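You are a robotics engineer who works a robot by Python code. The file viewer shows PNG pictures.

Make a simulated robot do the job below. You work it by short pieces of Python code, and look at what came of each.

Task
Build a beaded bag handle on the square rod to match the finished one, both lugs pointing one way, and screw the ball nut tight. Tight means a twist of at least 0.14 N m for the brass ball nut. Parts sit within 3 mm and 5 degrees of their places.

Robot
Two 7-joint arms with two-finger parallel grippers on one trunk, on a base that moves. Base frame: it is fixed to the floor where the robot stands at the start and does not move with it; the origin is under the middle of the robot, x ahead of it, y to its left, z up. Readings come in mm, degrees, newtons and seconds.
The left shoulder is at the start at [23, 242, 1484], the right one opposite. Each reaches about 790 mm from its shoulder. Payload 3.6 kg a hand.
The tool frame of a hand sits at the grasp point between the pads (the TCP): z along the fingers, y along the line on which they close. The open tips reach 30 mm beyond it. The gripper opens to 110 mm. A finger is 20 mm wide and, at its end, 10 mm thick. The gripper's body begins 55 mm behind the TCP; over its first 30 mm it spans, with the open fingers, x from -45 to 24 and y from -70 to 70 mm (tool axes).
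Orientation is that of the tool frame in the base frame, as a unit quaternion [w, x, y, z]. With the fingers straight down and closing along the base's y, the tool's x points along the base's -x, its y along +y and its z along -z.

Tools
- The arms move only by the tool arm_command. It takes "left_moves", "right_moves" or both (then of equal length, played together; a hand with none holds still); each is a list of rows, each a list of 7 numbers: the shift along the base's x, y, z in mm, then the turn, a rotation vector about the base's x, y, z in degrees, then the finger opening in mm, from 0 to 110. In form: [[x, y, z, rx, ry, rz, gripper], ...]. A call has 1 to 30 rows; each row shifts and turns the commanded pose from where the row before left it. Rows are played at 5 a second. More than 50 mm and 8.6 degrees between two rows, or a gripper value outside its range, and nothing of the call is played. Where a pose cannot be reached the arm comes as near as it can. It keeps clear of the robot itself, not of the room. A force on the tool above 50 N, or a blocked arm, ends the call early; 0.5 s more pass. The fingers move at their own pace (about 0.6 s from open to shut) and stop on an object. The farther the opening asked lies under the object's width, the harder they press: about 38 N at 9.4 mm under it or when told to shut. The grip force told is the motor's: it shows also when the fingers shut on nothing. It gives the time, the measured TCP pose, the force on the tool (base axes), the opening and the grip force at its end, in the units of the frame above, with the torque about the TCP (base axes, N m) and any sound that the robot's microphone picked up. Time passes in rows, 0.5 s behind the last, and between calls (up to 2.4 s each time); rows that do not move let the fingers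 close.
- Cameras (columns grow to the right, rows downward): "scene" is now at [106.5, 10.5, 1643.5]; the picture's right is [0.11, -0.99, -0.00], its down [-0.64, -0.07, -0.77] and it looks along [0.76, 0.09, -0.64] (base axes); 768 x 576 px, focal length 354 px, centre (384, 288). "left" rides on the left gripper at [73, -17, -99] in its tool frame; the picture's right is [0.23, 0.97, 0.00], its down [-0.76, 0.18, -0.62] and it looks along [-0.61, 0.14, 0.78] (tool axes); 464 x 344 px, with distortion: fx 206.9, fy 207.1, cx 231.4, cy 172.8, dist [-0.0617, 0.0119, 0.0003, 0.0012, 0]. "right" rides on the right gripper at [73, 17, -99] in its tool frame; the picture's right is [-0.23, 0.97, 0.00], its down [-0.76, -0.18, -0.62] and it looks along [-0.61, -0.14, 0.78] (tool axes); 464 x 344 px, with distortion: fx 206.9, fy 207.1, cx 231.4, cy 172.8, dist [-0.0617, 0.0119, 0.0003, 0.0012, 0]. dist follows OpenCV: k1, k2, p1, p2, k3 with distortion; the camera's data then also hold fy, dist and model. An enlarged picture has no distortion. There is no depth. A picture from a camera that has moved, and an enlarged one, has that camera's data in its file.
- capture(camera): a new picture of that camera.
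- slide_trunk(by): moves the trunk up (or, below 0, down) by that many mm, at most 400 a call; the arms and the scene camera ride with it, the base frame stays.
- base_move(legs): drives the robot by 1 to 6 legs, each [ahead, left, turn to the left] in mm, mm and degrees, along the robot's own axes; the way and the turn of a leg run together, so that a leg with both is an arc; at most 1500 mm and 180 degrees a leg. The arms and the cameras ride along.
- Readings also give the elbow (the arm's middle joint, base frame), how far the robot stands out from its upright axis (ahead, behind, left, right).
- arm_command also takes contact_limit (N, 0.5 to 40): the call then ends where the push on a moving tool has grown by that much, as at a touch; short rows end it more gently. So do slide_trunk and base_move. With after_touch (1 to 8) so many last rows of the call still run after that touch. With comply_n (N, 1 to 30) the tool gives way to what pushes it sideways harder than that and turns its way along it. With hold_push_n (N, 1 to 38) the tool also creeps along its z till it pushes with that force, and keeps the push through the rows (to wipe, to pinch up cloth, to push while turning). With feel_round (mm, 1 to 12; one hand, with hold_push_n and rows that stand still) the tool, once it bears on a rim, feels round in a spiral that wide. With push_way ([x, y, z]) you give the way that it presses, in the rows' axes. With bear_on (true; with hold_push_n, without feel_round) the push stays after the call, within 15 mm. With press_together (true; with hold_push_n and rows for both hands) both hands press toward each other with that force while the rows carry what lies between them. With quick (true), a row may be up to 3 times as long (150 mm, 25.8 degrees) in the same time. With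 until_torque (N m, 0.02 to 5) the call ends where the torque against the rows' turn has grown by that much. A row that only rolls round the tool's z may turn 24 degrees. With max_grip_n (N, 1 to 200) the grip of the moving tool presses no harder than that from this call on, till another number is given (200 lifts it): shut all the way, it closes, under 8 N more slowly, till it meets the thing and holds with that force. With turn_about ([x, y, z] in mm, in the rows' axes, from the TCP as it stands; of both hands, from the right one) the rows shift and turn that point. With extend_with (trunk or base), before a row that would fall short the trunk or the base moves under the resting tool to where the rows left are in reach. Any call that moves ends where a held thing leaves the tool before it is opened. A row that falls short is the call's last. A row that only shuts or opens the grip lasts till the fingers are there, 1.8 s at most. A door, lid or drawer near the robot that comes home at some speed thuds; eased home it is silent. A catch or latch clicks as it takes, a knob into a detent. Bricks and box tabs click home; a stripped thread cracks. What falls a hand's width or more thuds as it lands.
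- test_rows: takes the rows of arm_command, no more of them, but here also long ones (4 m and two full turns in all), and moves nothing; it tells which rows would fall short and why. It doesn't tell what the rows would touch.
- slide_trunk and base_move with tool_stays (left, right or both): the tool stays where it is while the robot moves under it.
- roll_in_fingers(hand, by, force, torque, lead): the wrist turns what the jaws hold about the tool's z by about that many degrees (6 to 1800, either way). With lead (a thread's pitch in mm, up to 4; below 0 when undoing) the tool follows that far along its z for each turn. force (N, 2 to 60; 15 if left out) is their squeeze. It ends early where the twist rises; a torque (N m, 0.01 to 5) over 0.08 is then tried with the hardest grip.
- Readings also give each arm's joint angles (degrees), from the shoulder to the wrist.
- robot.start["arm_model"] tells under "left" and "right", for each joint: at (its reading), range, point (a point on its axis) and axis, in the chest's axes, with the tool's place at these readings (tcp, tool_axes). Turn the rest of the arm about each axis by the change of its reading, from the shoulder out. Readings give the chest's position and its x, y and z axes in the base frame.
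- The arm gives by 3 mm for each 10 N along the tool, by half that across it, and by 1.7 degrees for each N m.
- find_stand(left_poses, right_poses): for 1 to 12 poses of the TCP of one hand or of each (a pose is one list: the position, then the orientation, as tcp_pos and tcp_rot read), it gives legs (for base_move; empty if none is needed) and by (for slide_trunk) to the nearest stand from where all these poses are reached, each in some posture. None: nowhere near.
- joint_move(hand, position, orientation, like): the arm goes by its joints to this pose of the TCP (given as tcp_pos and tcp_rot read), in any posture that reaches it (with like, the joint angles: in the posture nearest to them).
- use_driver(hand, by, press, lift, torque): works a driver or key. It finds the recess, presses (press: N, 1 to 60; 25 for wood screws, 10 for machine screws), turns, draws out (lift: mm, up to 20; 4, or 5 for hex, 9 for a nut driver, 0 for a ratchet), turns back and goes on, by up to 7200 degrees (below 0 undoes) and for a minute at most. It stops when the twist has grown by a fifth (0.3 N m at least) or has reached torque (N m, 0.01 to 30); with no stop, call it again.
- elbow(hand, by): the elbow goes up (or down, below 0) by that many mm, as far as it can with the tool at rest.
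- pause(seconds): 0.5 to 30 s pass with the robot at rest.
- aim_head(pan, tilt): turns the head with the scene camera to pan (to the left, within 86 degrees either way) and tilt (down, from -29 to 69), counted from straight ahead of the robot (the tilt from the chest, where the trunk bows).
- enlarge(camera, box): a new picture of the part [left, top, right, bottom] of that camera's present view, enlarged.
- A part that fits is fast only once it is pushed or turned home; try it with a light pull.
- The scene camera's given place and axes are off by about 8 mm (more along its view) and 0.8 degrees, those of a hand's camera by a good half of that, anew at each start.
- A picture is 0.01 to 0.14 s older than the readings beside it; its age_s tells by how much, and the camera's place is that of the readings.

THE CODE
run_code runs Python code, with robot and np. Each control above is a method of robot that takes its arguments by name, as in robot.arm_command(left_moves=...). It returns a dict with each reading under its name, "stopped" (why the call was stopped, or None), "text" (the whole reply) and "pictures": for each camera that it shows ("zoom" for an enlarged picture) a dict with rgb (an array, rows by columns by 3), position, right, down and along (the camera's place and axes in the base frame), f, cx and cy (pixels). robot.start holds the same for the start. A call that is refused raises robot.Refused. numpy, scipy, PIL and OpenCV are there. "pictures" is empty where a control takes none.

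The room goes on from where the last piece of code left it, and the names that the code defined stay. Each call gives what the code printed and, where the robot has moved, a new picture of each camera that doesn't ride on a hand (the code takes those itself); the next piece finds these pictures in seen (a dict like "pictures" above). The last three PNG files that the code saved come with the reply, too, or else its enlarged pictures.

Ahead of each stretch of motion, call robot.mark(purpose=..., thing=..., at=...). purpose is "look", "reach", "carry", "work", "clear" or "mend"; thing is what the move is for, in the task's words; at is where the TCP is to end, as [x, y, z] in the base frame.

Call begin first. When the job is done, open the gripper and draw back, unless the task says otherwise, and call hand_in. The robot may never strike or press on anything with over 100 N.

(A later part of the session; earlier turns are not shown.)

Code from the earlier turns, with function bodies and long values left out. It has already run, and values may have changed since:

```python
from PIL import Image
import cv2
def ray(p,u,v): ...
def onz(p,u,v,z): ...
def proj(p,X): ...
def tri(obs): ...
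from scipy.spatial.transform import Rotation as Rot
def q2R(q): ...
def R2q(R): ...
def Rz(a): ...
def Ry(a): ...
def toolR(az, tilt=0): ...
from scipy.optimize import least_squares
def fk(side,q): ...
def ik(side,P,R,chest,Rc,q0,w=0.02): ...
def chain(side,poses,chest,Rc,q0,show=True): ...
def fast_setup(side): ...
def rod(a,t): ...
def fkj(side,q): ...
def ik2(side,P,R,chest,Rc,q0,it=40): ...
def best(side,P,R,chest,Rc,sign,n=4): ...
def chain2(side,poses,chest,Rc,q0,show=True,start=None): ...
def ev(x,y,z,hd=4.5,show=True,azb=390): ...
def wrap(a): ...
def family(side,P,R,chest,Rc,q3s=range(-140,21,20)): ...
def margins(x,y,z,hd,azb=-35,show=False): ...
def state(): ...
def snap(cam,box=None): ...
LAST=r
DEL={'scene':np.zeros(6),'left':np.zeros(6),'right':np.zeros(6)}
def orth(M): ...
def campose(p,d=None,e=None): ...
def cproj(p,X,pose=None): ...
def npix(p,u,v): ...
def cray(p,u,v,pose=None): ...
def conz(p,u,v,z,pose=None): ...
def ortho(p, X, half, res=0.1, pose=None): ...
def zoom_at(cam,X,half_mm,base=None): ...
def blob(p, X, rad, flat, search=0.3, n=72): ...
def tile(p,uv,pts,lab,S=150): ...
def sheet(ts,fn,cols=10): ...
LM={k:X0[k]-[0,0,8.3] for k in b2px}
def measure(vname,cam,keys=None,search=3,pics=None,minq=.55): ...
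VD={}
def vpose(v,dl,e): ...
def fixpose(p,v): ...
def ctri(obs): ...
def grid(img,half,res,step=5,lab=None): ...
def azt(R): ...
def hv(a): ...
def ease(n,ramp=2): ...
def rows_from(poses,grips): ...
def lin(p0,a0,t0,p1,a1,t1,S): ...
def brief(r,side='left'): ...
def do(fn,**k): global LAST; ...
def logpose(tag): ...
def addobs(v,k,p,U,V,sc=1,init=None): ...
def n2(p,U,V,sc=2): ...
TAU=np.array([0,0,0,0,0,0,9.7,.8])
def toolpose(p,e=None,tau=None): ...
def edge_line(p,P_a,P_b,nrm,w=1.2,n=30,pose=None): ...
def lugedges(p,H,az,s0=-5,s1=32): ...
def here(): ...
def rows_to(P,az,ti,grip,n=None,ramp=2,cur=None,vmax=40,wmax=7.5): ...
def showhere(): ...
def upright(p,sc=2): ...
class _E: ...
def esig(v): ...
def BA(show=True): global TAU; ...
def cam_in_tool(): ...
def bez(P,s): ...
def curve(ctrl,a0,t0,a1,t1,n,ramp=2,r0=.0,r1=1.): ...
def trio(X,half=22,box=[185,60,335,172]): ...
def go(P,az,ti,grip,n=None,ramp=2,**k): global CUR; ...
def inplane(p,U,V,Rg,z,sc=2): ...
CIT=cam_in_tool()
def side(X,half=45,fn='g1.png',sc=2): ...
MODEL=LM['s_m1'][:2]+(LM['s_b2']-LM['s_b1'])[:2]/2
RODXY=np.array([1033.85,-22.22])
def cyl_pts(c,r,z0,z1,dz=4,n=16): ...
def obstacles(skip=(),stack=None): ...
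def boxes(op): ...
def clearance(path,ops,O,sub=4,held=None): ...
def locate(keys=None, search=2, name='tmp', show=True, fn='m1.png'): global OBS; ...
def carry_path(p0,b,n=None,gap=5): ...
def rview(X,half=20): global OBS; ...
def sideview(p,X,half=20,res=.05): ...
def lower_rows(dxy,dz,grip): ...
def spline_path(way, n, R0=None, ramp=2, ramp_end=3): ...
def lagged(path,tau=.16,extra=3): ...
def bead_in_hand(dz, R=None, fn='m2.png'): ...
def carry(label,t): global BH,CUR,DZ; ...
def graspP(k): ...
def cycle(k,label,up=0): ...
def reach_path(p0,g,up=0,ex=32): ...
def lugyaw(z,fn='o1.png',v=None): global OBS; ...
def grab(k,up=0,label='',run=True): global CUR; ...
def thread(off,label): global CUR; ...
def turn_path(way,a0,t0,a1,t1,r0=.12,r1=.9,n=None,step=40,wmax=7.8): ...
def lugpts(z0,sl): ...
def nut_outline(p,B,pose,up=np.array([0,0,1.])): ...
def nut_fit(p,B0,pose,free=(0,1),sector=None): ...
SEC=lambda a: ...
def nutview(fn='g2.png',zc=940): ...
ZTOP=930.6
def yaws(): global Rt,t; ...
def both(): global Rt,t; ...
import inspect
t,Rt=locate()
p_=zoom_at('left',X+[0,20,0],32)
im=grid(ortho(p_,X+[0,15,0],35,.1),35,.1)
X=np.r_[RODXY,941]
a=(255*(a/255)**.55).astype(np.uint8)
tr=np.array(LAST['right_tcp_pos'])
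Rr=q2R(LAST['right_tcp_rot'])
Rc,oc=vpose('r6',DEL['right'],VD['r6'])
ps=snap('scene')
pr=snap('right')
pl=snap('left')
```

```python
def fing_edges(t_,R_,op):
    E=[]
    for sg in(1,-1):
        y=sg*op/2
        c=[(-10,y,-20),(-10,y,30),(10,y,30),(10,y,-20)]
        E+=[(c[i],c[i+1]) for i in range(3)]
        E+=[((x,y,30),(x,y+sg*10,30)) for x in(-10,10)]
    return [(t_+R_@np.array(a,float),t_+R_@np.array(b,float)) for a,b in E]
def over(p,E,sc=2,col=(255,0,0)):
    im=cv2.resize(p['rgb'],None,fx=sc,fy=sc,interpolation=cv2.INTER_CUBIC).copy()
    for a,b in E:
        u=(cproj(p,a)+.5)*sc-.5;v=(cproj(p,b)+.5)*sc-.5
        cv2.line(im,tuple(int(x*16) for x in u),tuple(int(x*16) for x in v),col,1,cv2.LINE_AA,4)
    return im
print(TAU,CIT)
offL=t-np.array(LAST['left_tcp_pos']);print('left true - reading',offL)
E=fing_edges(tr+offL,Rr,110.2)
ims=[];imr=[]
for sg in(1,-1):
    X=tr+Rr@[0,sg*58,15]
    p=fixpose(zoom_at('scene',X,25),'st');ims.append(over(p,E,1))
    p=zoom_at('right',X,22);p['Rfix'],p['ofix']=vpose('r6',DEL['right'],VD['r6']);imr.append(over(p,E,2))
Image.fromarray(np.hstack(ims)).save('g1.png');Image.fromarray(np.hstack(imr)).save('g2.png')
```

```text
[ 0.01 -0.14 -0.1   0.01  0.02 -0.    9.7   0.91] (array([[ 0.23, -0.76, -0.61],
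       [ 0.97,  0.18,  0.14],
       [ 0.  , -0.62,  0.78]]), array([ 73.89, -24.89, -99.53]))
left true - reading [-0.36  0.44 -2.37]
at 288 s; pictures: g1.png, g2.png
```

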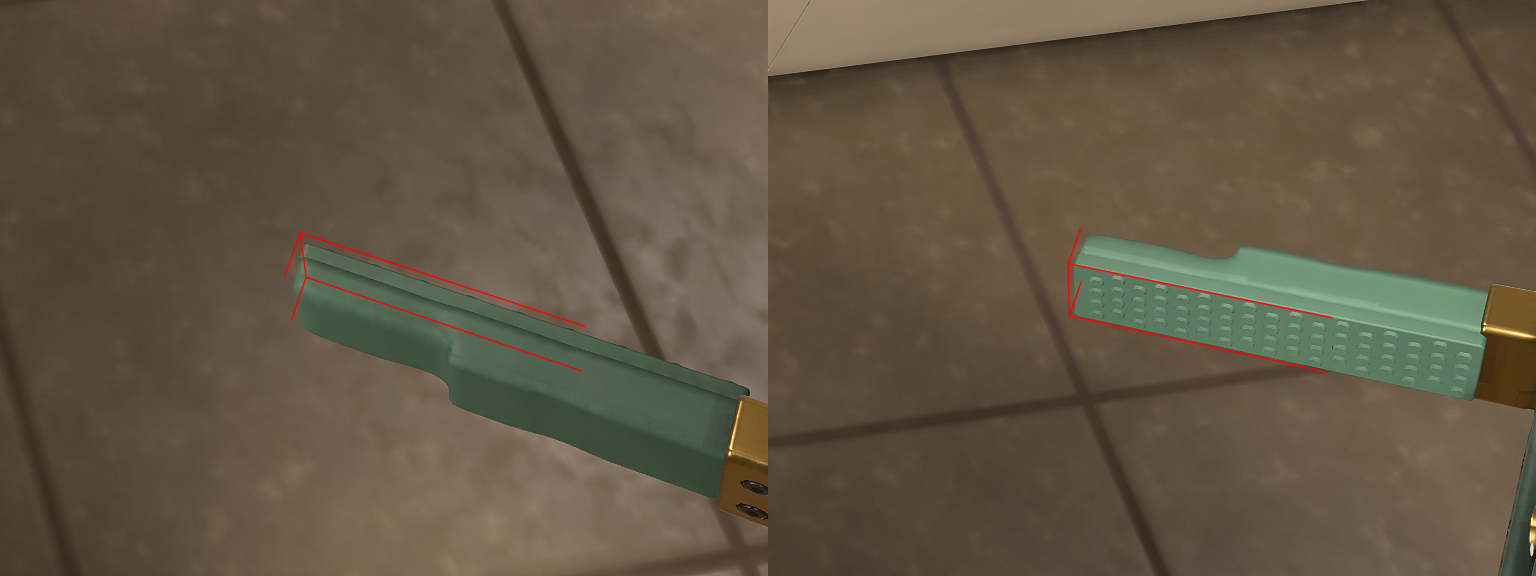

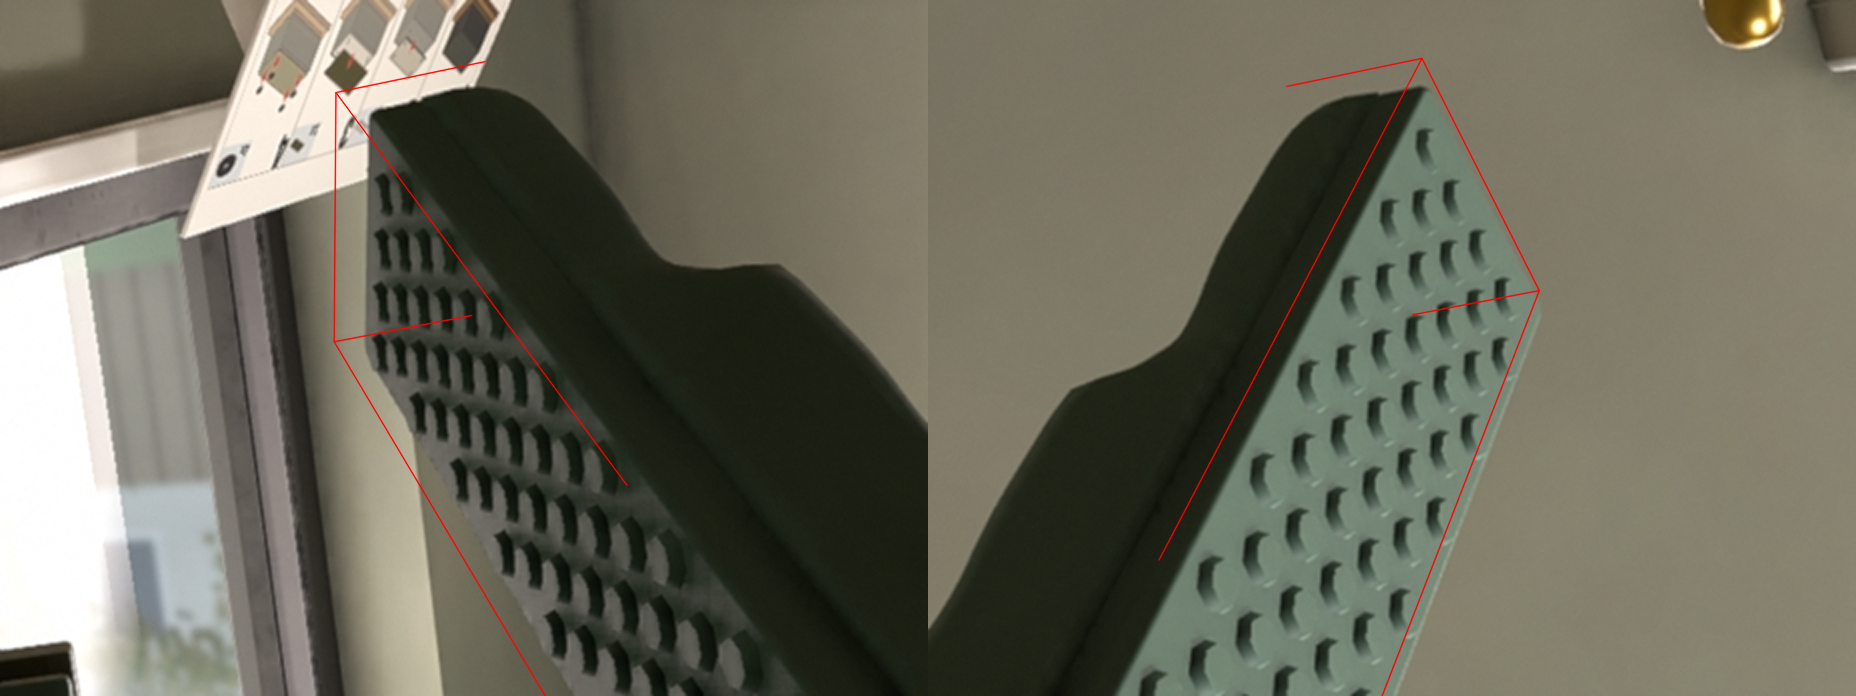

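```python
PS=[];PR=[]
for sg in(1,-1):
    X=tr+Rr@[0,sg*58,15]
    PS.append(fixpose(zoom_at('scene',X,25),'st'))
    p=zoom_at('right',X,22);p['Rfix'],p['ofix']=vpose('r6',DEL['right'],VD['r6']);PR.append(p)
ob=[(PR[0],1,1,(372,111),2),(PR[0],1,-1,(366,355),2),(PR[1],-1,1,(497,86),2),(PR[1],-1,-1,(613,312),2),(PS[1],-1,-1,(307,265),1),(PS[1],-1,1,(306,313),1),(PS[0],1,-1,(304,259),1),(PS[0],1,1,(306,243),1)]
def f(e,obs=ob):
    out=[]
    for p,sg,sx,uv,sc in obs:
        X=tr+e[:3]+Rr@[sx*9.7,sg*(55.1+.91),29.9];dep=np.linalg.norm(X-campose(p)[1])
        out+=list((cproj(p,X)-((np.array(uv)+.5)/sc-.5))*dep/p['f'])
    return np.array(out)
s=least_squares(f,np.zeros(3));print(s.x,s.fun.round(2));offR=s.x
s=least_squares(lambda e:f(e,ob[:4]),np.zeros(3));print(s.x,s.fun.round(2))
def RR(az,p=0):
    z=hv(az)*np.cos(np.radians(p))-np.array([0,0,1.])*np.sin(np.radians(p));y=hv(az+90);return np.array([np.cross(y,z),y,z]).T
def interp(a,b,S):
    rv=Rot.from_matrix(b[1]@a[1].T).as_rotvec();return [(a[0]+(b[0]-a[0])*s,Rot.from_rotvec(rv*s).as_matrix()@a[1]) for s in S]
AZR=88;HL=81.3
NUTC=np.r_[RODXY,944.5]
rG=(NUTC-22*hv(AZR),RR(AZR));rP=(NUTC-52*hv(AZR),RR(AZR))
lT=np.r_[RODXY,951.8]+31*hv(HL)+.8*hv(HL+90)
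# left: open 2 rows, slide, down
lU=(np.r_[lT[:2],t[2]],toolR(HL))
lp_=[(t,Rt)]*3+interp((t,Rt),lU,ease(4,1))[1:]
lp_[-1]=(lp_[-1][0]-[0,0,1.5],lp_[-1][1])
lp_+=interp(lp_[-1],(lT,toolR(HL)),[.6,1.])
n=len(lp_)-1;print(n)
rp_=interp((tr+offR,Rr),rP,ease(n,2))
lrows=rows_from(lp_,[34]*n);rrows=rows_from(rp_,list(np.linspace(100,34,n)))
print(np.round(lrows,1));print(np.round(rrows,1))
r=robot.test_rows(left_moves=lrows,right_moves=rrows);print(r['text'])
ex=rows_from(interp(rP,rG,[0,.5,1]),[34,34])
r=robot.test_rows(left_moves=lrows+[[0,0,0,0,0,0,34]]*2,right_moves=rrows+ex);print(r['text'])
```

```text
[-0.85  0.67 -0.67] [-0.89  0.48 -0.75  0.19 -0.05  0.16 -0.23 -0.06 -0.59 -1.39 -0.09 -0.69
 -0.5  -4.81  0.38  8.71]
[-1.76  0.26 -0.83] [-0.03  0.14  0.09 -0.02  0.04 -0.01 -0.1  -0.13]
8
[[ 0.   0.   0.   0.   0.   0.  34. ]
 [ 0.   0.   0.   0.   0.   0.  34. ]
 [ 0.8  5.1  0.   0.   0.   2.7 34. ]
 [ 1.5 10.2  0.   0.1  0.1  5.3 34. ]
 [ 1.5 10.2  0.   0.1  0.1  5.3 34. ]
 [ 0.8  5.1 -1.5  0.   0.   2.7 34. ]
 [ 0.   0.  -5.5  0.  -0.   0.  34. ]
 [ 0.   0.  -3.7  0.  -0.   0.  34. ]]
[[  7.    6.9  -0.5   1.3  -0.4   1.8 100. ]
 [ 13.9  13.8  -0.9   2.6  -0.9   3.5  90.6]
 [ 20.9  20.8  -1.4   4.   -1.3   5.3  81.1]
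 [ 20.9  20.8  -1.4   4.   -1.3   5.3  71.7]
 [ 20.9  20.8  -1.4   4.   -1.3   5.3  62.3]
 [ 20.9  20.8  -1.4   4.   -1.3   5.3  52.9]
 [ 13.9  13.8  -0.9   2.6  -0.9   3.5  43.4]
 [  7.    6.9  -0.5   1.3  -0.4   1.8  34. ]]
every row is in reach
every row is in reach
at 288 s; pictures: scene, 1059_zoom.png, 1061_zoom.png, 1063_zoom.png
```

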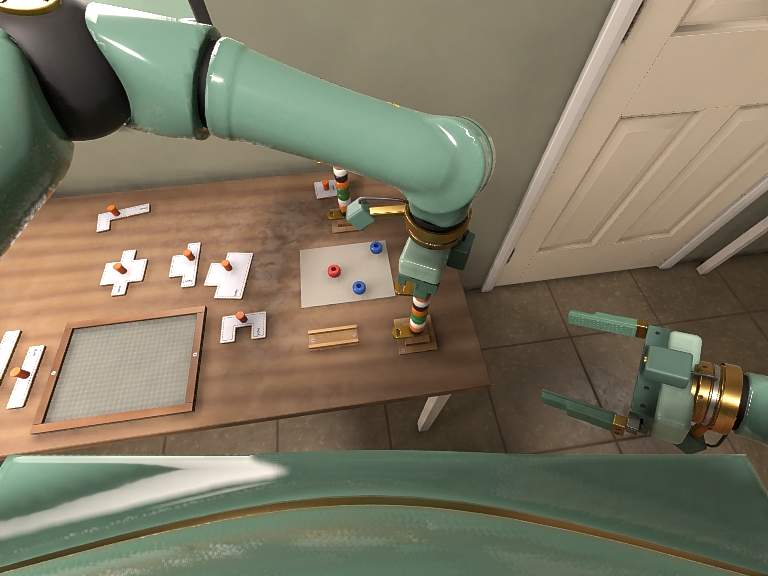

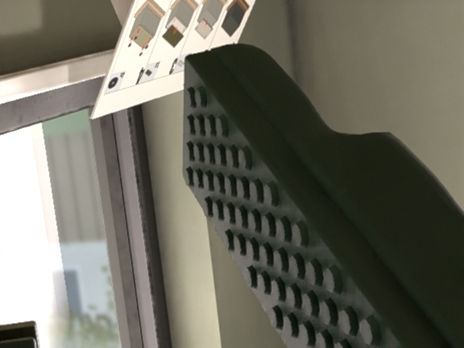

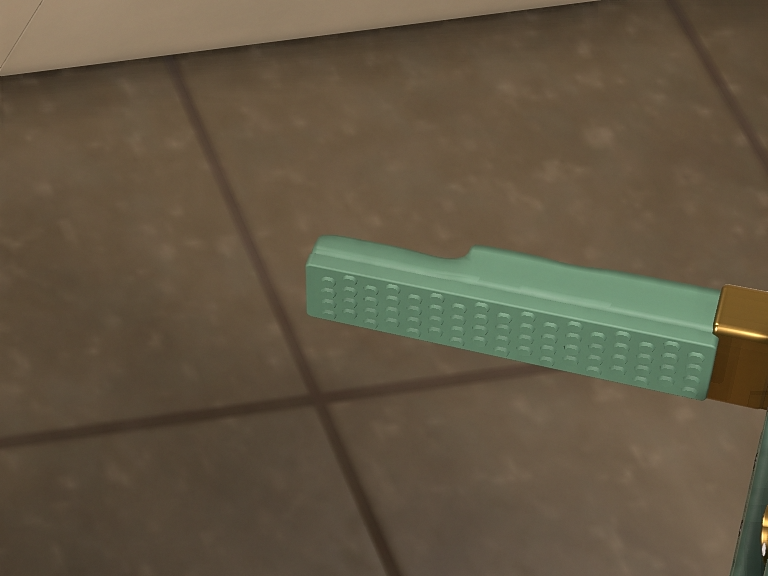

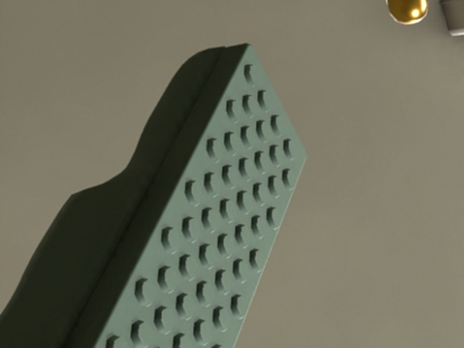

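```python
offR=np.array([-1.76,.26,-.83])
Rc,oc=vpose('r6',DEL['right'],VD['r6']);CITR=(Rr.T@Rc,Rr.T@(oc-(tr+offR)));print(CITR)
rp_=interp((tr+offR,Rr),rP,ease(n,2));rg=list(np.linspace(100,34,n));rrows=rows_from(rp_,rg)
def hand_pts(pose,op):
    P=[]
    for b in boxes(op):
        g=[np.linspace(a,c,max(2,int((c-a)/6)+1)) for a,c in b];Q=np.stack(np.meshgrid(*g,indexing='ij'),-1)
        m=np.ones(Q.shape[:3],bool);m[1:-1,1:-1,1:-1]=False;P.append(Q[m])
    P=np.vstack(P)[::-1];return pose[0]+P@pose[1].T
def lug_pts(h):
    return np.array([np.r_[RODXY,z]+s*hv(h)+(w+.8)*hv(h+90) for z in(924.6,930.6) for s in np.linspace(-11,42,19) for w in(-11,0,11)])
O={'stack':cyl_pts(RODXY,12.5,782,922),'lug':lug_pts(HL),'nut':cyl_pts(RODXY,10.3,932,950)}
print('left',clearance(lp_,34,O))
print('right',clearance(rp_,[110]+rg[:-1],O))
for i in range(n):
    print(i,clearance(rp_[i:i+2],([110]+rg)[i],{'L':np.vstack([hand_pts(lp_[i],34),hand_pts(lp_[i+1],34)])}),end=' ')
print('final',clearance([rP,rG],34,{**O,'L':hand_pts(lp_[-1],34),'L2':hand_pts((np.r_[RODXY,951.8]+31*hv(96),toolR(96)),34)}))
```

```text
(array([[-0.22, -0.76, -0.61],
       [ 0.97, -0.17, -0.14],
       [ 0.  , -0.62,  0.78]]), array([  77.77,   14.47, -105.72]))
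left {'lug': (3.1, 3, 1), 'nut': (4.2, 4, 0), 'stack': (10.8, 4, 0)}
right {'lug': (15.7, 8, 0), 'nut': (20.6, 8, 0), 'stack': (22.3, 8, 0)}
0 {} 1 {} 2 {} 3 {} 4 {} 5 {} 6 {} 7 {} final {'lug': (5.6, 1, 0), 'nut': (6.7, 1, 1), 'L2': (7.3, 1, 0), 'L': (8.0, 1, 1), 'stack': (13.3, 1, 1)}
at 288 s; pictures: none, as the robot has not moved
```

```python
lp2=[lp_[0]]+lp_;n=len(lp2)-1
rp_=interp((tr+offR,Rr),rP,ease(n,2));rg=list(np.linspace(100,34,n))
robot.mark(purpose='mend',thing='top lug (turned out of line by the ball nut)',at=[float(v) for v in lT])
r=do(robot.arm_command,left_moves=rows_from(lp2,[34]*n),right_moves=rows_from(rp_,rg));brief(r,'right')
CUR=(lT,toolR(HL));t,Rt=locate()
def rread():
    return np.array(LAST['right_tcp_pos']),q2R(LAST['right_tcp_rot'])
def razp(R): return np.round([np.degrees(np.arctan2(R[1,2],R[0,2])),-np.degrees(np.arcsin(R[2,2])),np.degrees(np.arcsin(R[2,1]))],2)
tr,Rr=rread();print(tr+offR-rP[0],razp(Rr))
X=np.r_[RODXY,ZTOP];p_=zoom_at('left',X+[0,20,0],36);p_['Rfix'],p_['ofix']=Rt@CIT[0],t+Rt@CIT[1]
Image.fromarray(grid(ortho(p_,X+[0,15,0],35,.1),35,.1)).save('g1.png')
p=zoom_at('right',np.r_[RODXY,938],35);Image.fromarray(p['rgb'][::-1,::-1]).resize((928,696),Image.BICUBIC).save('g2.png')
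p=zoom_at('scene',np.r_[RODXY,938]+[0,-15,0],40);Image.fromarray(p['rgb']).save('g3.png')
```

```text
t 290.3 stop None | tcp [1038.3, 7.2, 953.7] az/tilt/roll [81.56 -0.17 -0.15] F [-0.1, 0.3, 0.0] M [0.0, 0.0, 0.01] w 33.4 gf 0.0 q [100.9, 4.9, -111.8, 99.8, 114.4, -80.5, 22.1]
   ["left joints allow a turn about the tool's z of: [210.0, -190.0]", "right joints allow a turn about the tool's z of: [260.0, -140.0]"]
t 290.3 stop None | tcp [1032.9, -75.5, 947.8] az/tilt/roll [-91.89 -90.17  -0.17] F [0.1, -0.2, -0.2] M [-0.01, -0.01, 0.0] w 33.8 gf 0.0 q [13.2, 32.4, -23.2, 96.6, 146.1, -81.7, -66.8]
   ["left joints allow a turn about the tool's z of: [210.0, -190.0]", "right joints allow a turn about the tool's z of: [260.0, -140.0]"]
   located [1037.77    9.06  951.19] [81.54 -0.13 -0.18] sd [0.33 0.33 0.31] off cmd [ 0.02  0.52 -0.61] ['s_ch2', 's_b1', 's_b2'] res 0.03
[-0.9  -1.05  2.47] [88.11 -0.17 -0.17]
at 290 s; pictures: scene, g1.png, g2.png, g3.png
```

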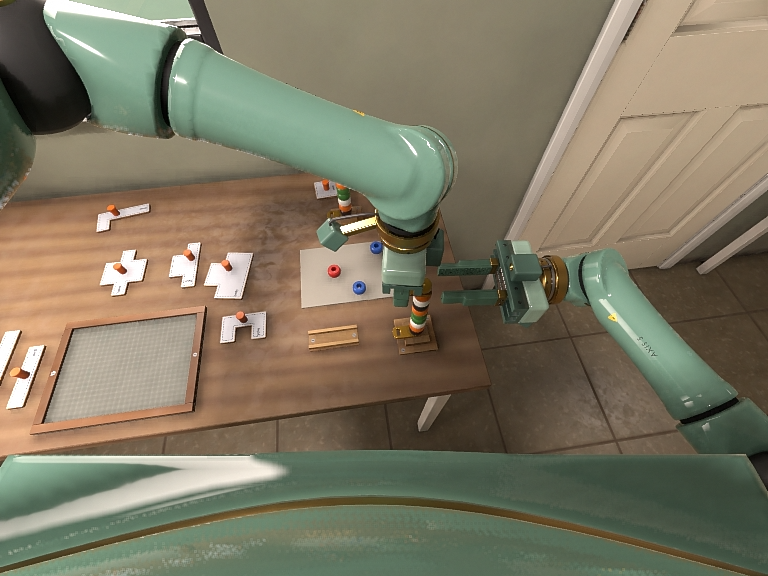

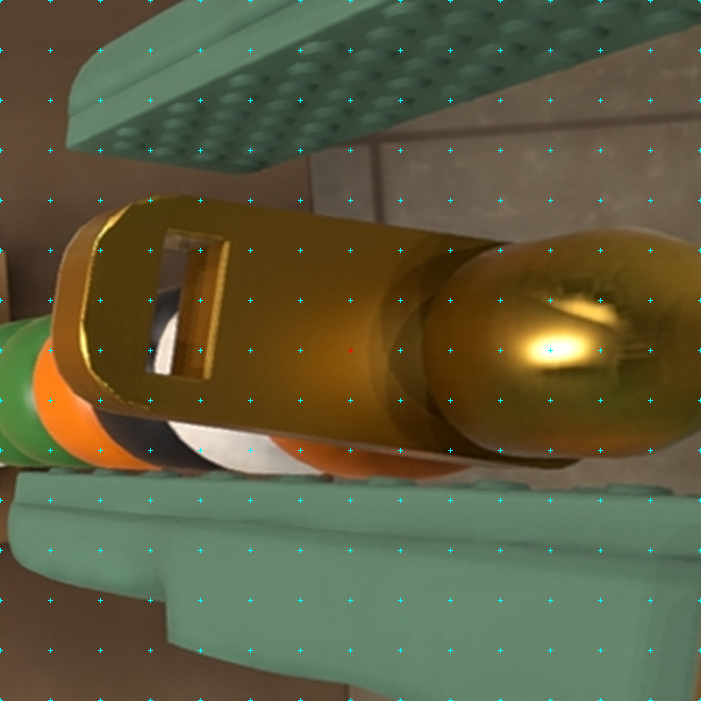

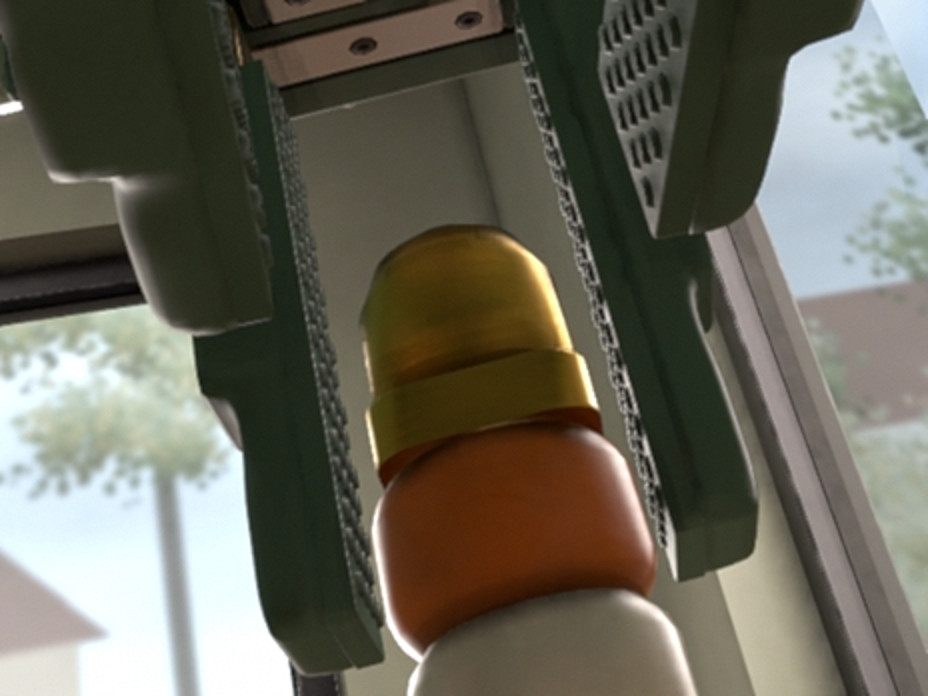

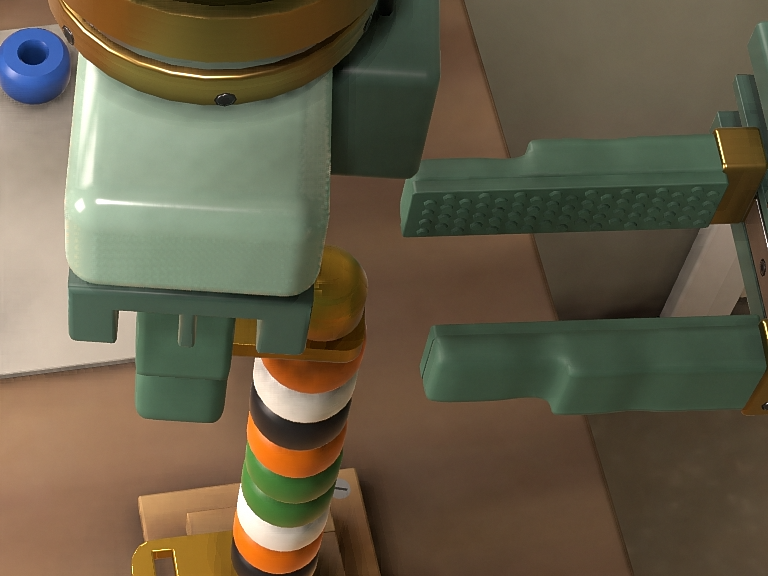

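```python
X=np.r_[RODXY,ZTOP]
for a in (81.,81.5):
    print(a,[np.round(edge_line(p_,X+15*hv(a)+sg*11*hv(a+90),X+34*hv(a)+sg*11*hv(a+90),hv(a+90),w=2.),2).tolist() for sg in(1,-1)])
print('left tcp lateral',(t-X)@hv(81.5+90),'along',(t-X)@hv(81.5))
def ring(c,r,n=48):
    P=[np.array(c)+r*hv(a) for a in np.linspace(0,360,n+1)];return list(zip(P[:-1],P[1:]))
def rcam(X,half,tt):
    p=zoom_at('right',X,half);p['Rfix'],p['ofix']=Rr@CITR[0],tt+Rr@CITR[1];return p
trT=tr+offR
p=rcam(np.r_[RODXY,935],25,trT)
h=81.3;C=lambda s,w,z:np.r_[RODXY,z]+s*hv(h)+(w+.5)*hv(h+90)
E=[(C(-11,-11,z),C(-11,11,z)) for z in(924.6,930.6)]+[(C(-11,w,z),C(35,w,z)) for z in(924.6,930.6) for w in(-11,11)]+ring(np.r_[RODXY,943],10)+ring(np.r_[RODXY,916.7],12)
E+=fing_edges(trT,Rr,33.8+1.8)+fing_edges(t,Rt,33.4+1.8)
Image.fromarray(over(p,E,3)[::-1,::-1]).save('g1.png')
p=fixpose(zoom_at('scene',np.r_[RODXY,938]+[0,-15,0],30),'st')
Image.fromarray(over(p,E,2)).save('g2.png')
print([k for k in LM])
```

```text
81.0 [[1.1, 0.53, 0.9], [0.46, 0.39, 1.0]]
81.5 [[0.86, -0.16, 0.83], [0.25, -0.05, 1.0]]
left tcp lateral 0.7509087946024547 along 31.51612735656281
['w1', 'o1', 'g1', 'b1', 'o2', 'r', 'k1', 'w2', 'k2', 'o3', 'b2', 'g2', 's_ch1', 's_ch2', 's_b1', 's_b2', 's_m1', 'nut', 'Ahole', 'Aslot', 'Bhole', 'Bslot', 'tip', 'sq', 'hs6']
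at 290 s; pictures: g1.png, g2.png
```

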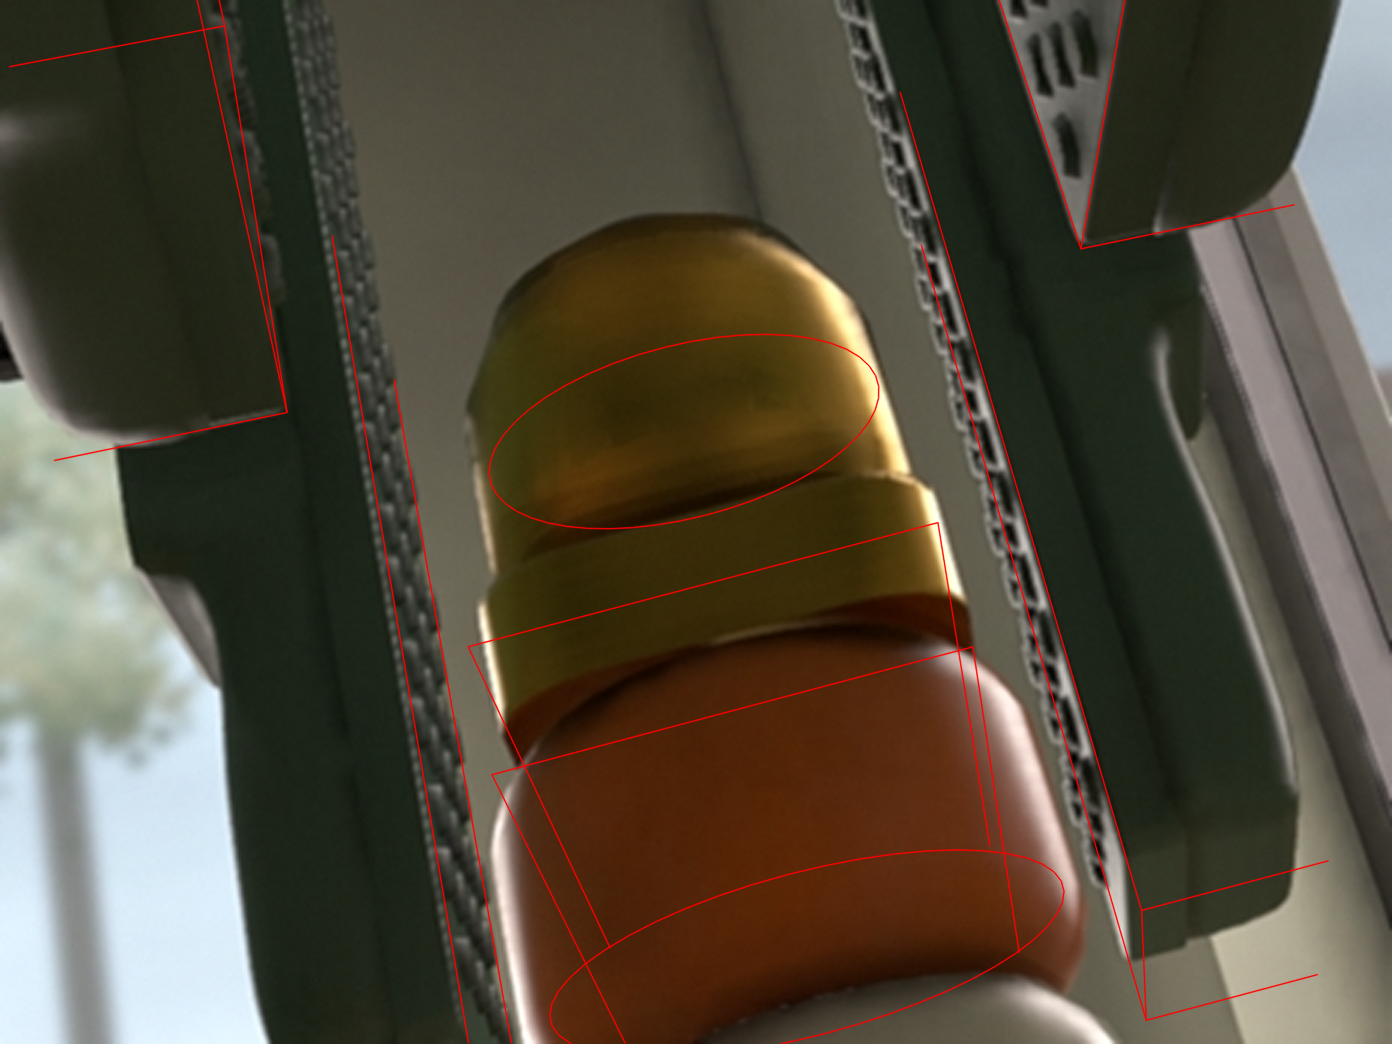

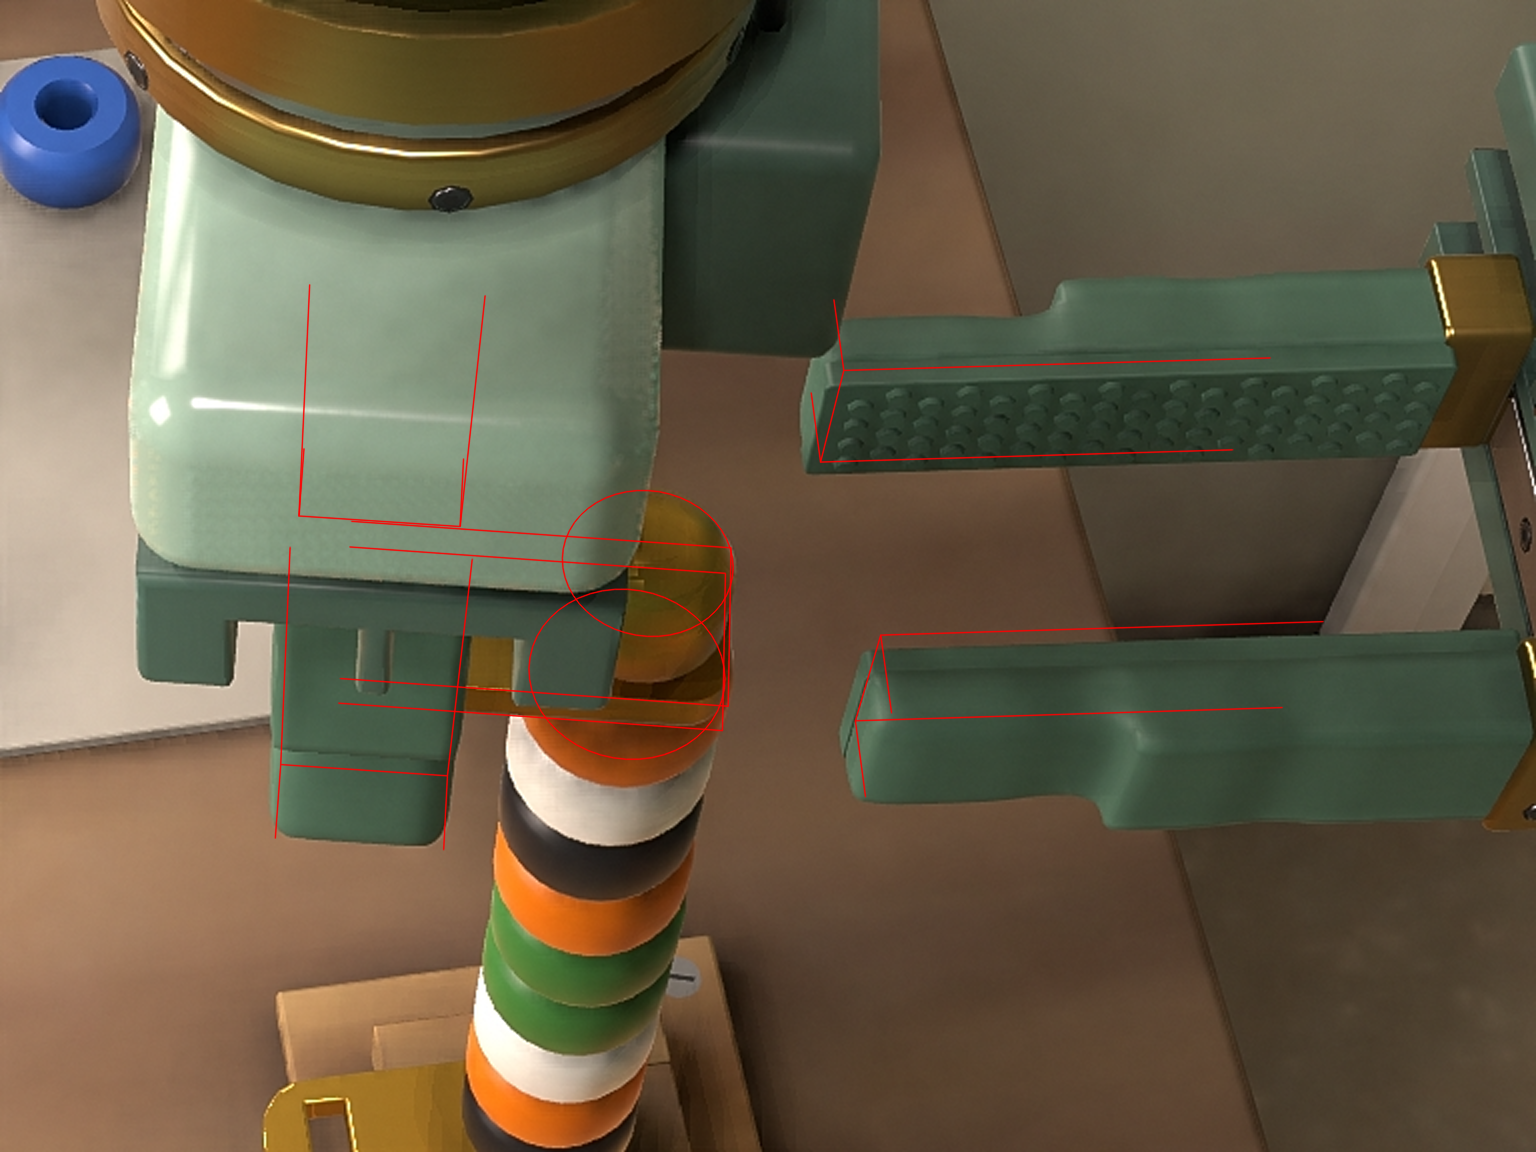

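```python
pR=zoom_at('right',np.r_[RODXY,935],25);pS=fixpose(zoom_at('scene',np.r_[RODXY,938]+[0,-15,0],30),'st')
sgL=1 if (Rt@[0,1,0])[0]>0 else -1
Xc=t+Rt@[9.7,sgL*(16.7+.91),29.9]
def f(e):
    tt=trT+e;pose=(Rr@CITR[0],tt+Rr@CITR[1]);out=[]
    out+=list((cproj(pR,Xc,pose)-((np.array([261,83])+.5)/3-.5))*205/pR['f']/.4)
    for sx,uv in((-1,(826,387)),(1,(808,473))):
        out+=list((cproj(pS,tt+Rr@[sx*9.7,-(16.9+.91),29.9])-((np.array(uv)+.5)/2-.5))*560/pS['f']/.5)
    return np.array(out)
s=least_squares(f,np.zeros(3));print(s.x,s.fun.round(1));trT2=trT+s.x;print(trT2-rP[0])
pR['Rfix'],pR['ofix']=Rr@CITR[0],trT2+Rr@CITR[1]
E=[(C(-11,-11,z),C(-11,11,z)) for z in(924.6,930.6)]+[(C(-11,w,z),C(35,w,z)) for z in(924.6,930.6) for w in(-11,11)]+ring(np.r_[RODXY,943],10.7)+ring(np.r_[RODXY,937],10.7)
E+=fing_edges(trT2,Rr,33.8+1.8)+fing_edges(t,Rt,33.4+1.8)
Image.fromarray(over(pR,E,3)[::-1,::-1]).save('g1.png')
im2,e_=sideview(pR,np.r_[RODXY,937],18,.05);Image.fromarray(grid(im2,18,.05)).save('g2.png');print(e_)
```

```text
[ 0.09  1.43 -2.86] [-0.3  0.4  0.6 -0.5 -0.4 -0. ]
[-0.81  0.38 -0.39]
[ 0.99 -0.13  0.  ]
at 290 s; pictures: g1.png, g2.png
```

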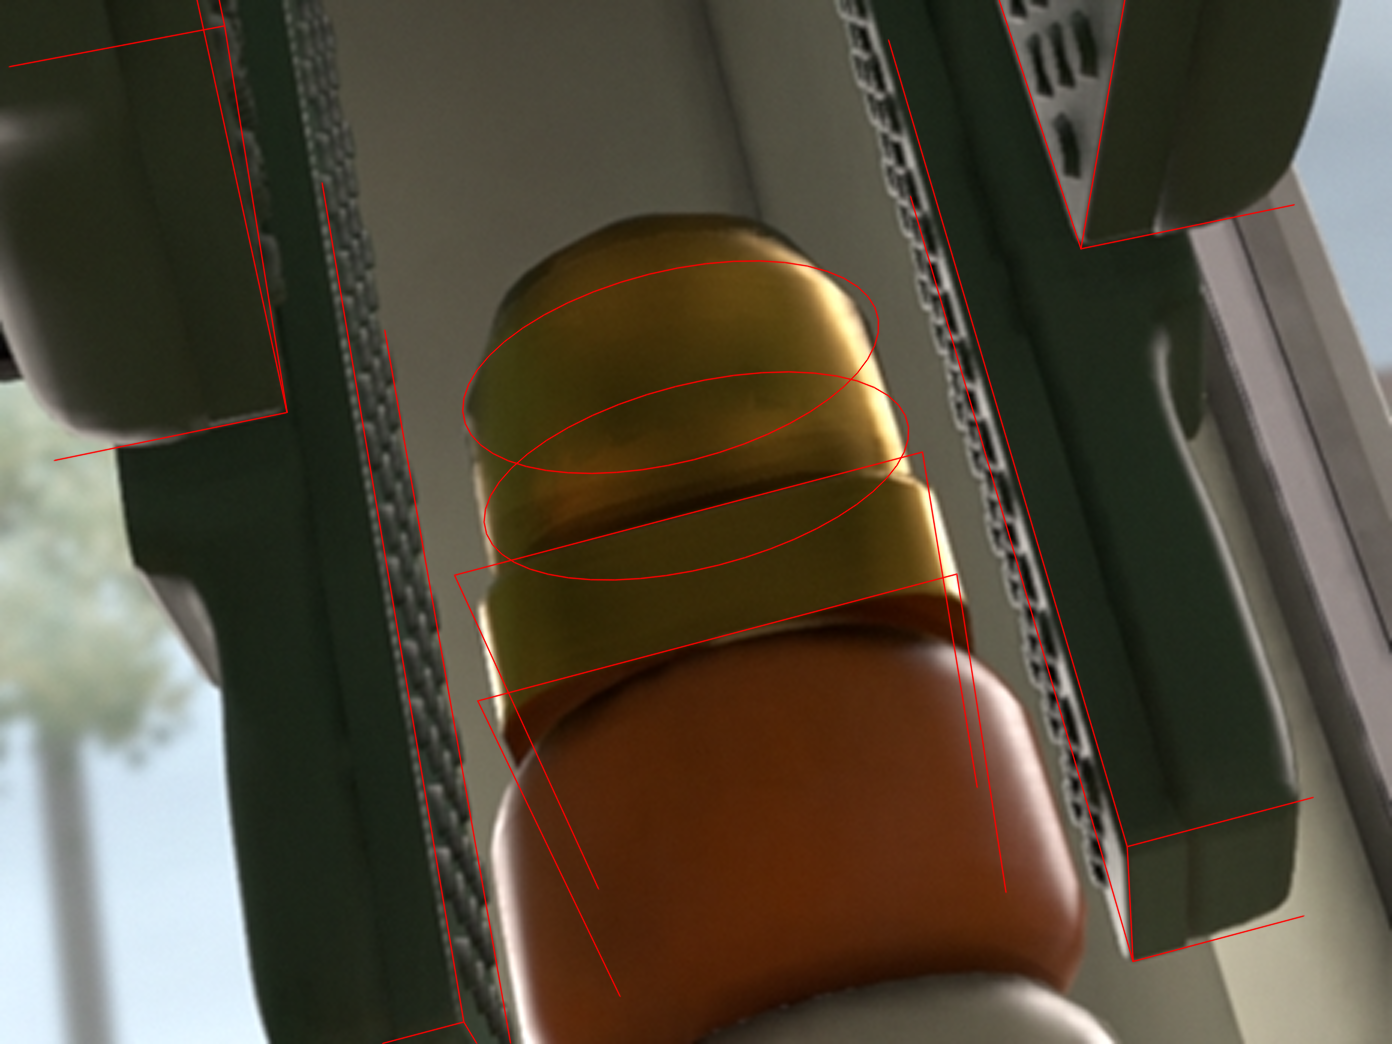

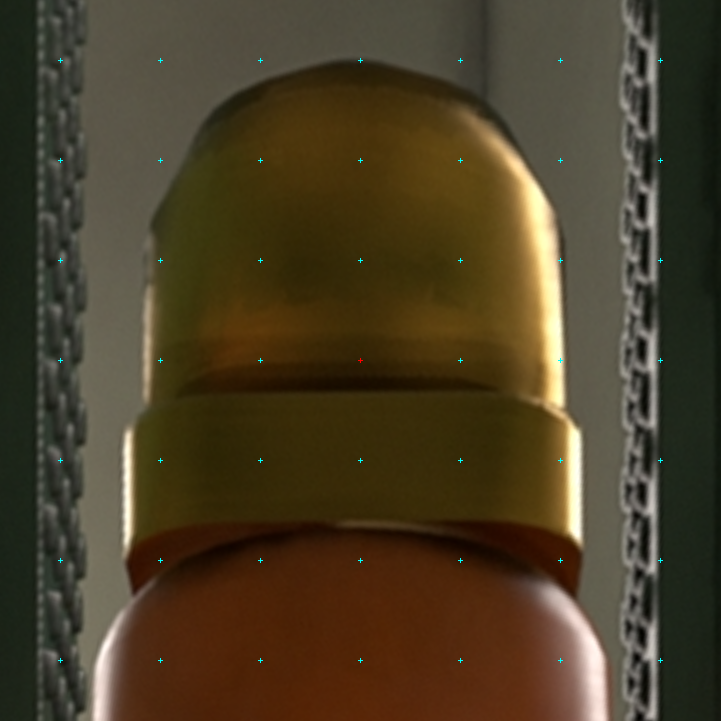

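```python
NUTC=np.array([1033.6,-22.22,943.0])
rG=(NUTC-22*hv(88.1),Rr)
rr=rows_from(interp((trT2,Rr),rG,ease(3,1)),[34]*3)+[[0,0,0,0,0,0,34],[0,0,0,0,0,0,0],[0,0,0,0,0,0,0],[0,0,0,0,0,0,0]]
dl=-.2*hv(171.5)
lr=[[float(dl[0]),float(dl[1]),0,0,0,0,34]]+[[0,0,0,0,0,0,34]]*3+[[0,0,0,0,0,0,11]]*3
robot.mark(purpose='mend',thing='ball nut (held so that it stays tight while the top lug is turned back)',at=[float(v) for v in rG[0]])
r=do(robot.arm_command,left_moves=lr,right_moves=rr);brief(r,'right')
CUR=(t+dl,Rt);t,Rt=locate();tr,Rr=rread()
p=zoom_at('right',np.r_[RODXY,938],30);Image.fromarray(p['rgb'][::-1,::-1]).resize((928,696),Image.BICUBIC).save('g2.png')
p=zoom_at('left',np.r_[RODXY,935]+[0,10,0],40);Image.fromarray(p['rgb']).resize((928,696),Image.BICUBIC).save('g1.png')
p=zoom_at('scene',np.r_[RODXY,938]+[0,0,0],40);Image.fromarray(p['rgb']).save('g3.png')
```

```text
t 292.7 stop None | tcp [1040.7, 7.5, 953.1] az/tilt/roll [81.81  0.11  0.4 ] F [2.0, -1.5, -3.9] M [0.08, -0.09, 0.13] w 20.9 gf 38.2 q [101.1, 4.8, -111.9, 99.9, 114.0, -80.5, 22.7]
   ["left joints allow a turn about the tool's z of: [210.0, -190.0]", "right joints allow a turn about the tool's z of: [260.0, -140.0]"]
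t 292.7 stop None | tcp [1035.3, -44.3, 944.4] az/tilt/roll [-91.83 -90.12  -0.11] F [-1.2, -1.6, 2.3] M [0.04, -0.05, -0.02] w 20.0 gf 38.2 q [13.9, 29.1, -25.2, 97.3, 141.3, -78.6, -66.3]
   ["left joints allow a turn about the tool's z of: [210.0, -190.0]", "right joints allow a turn about the tool's z of: [260.0, -140.0]"]
   located [1038.3     8.71  951.26] [81.72 -0.03  0.25] sd [0.29 0.33 0.24] off cmd [ 0.34 -0.32  0.08] ['b1', 's_ch2', 's_b1', 's_b2'] res 0.05
at 293 s; pictures: scene, g2.png, g1.png, g3.png
```

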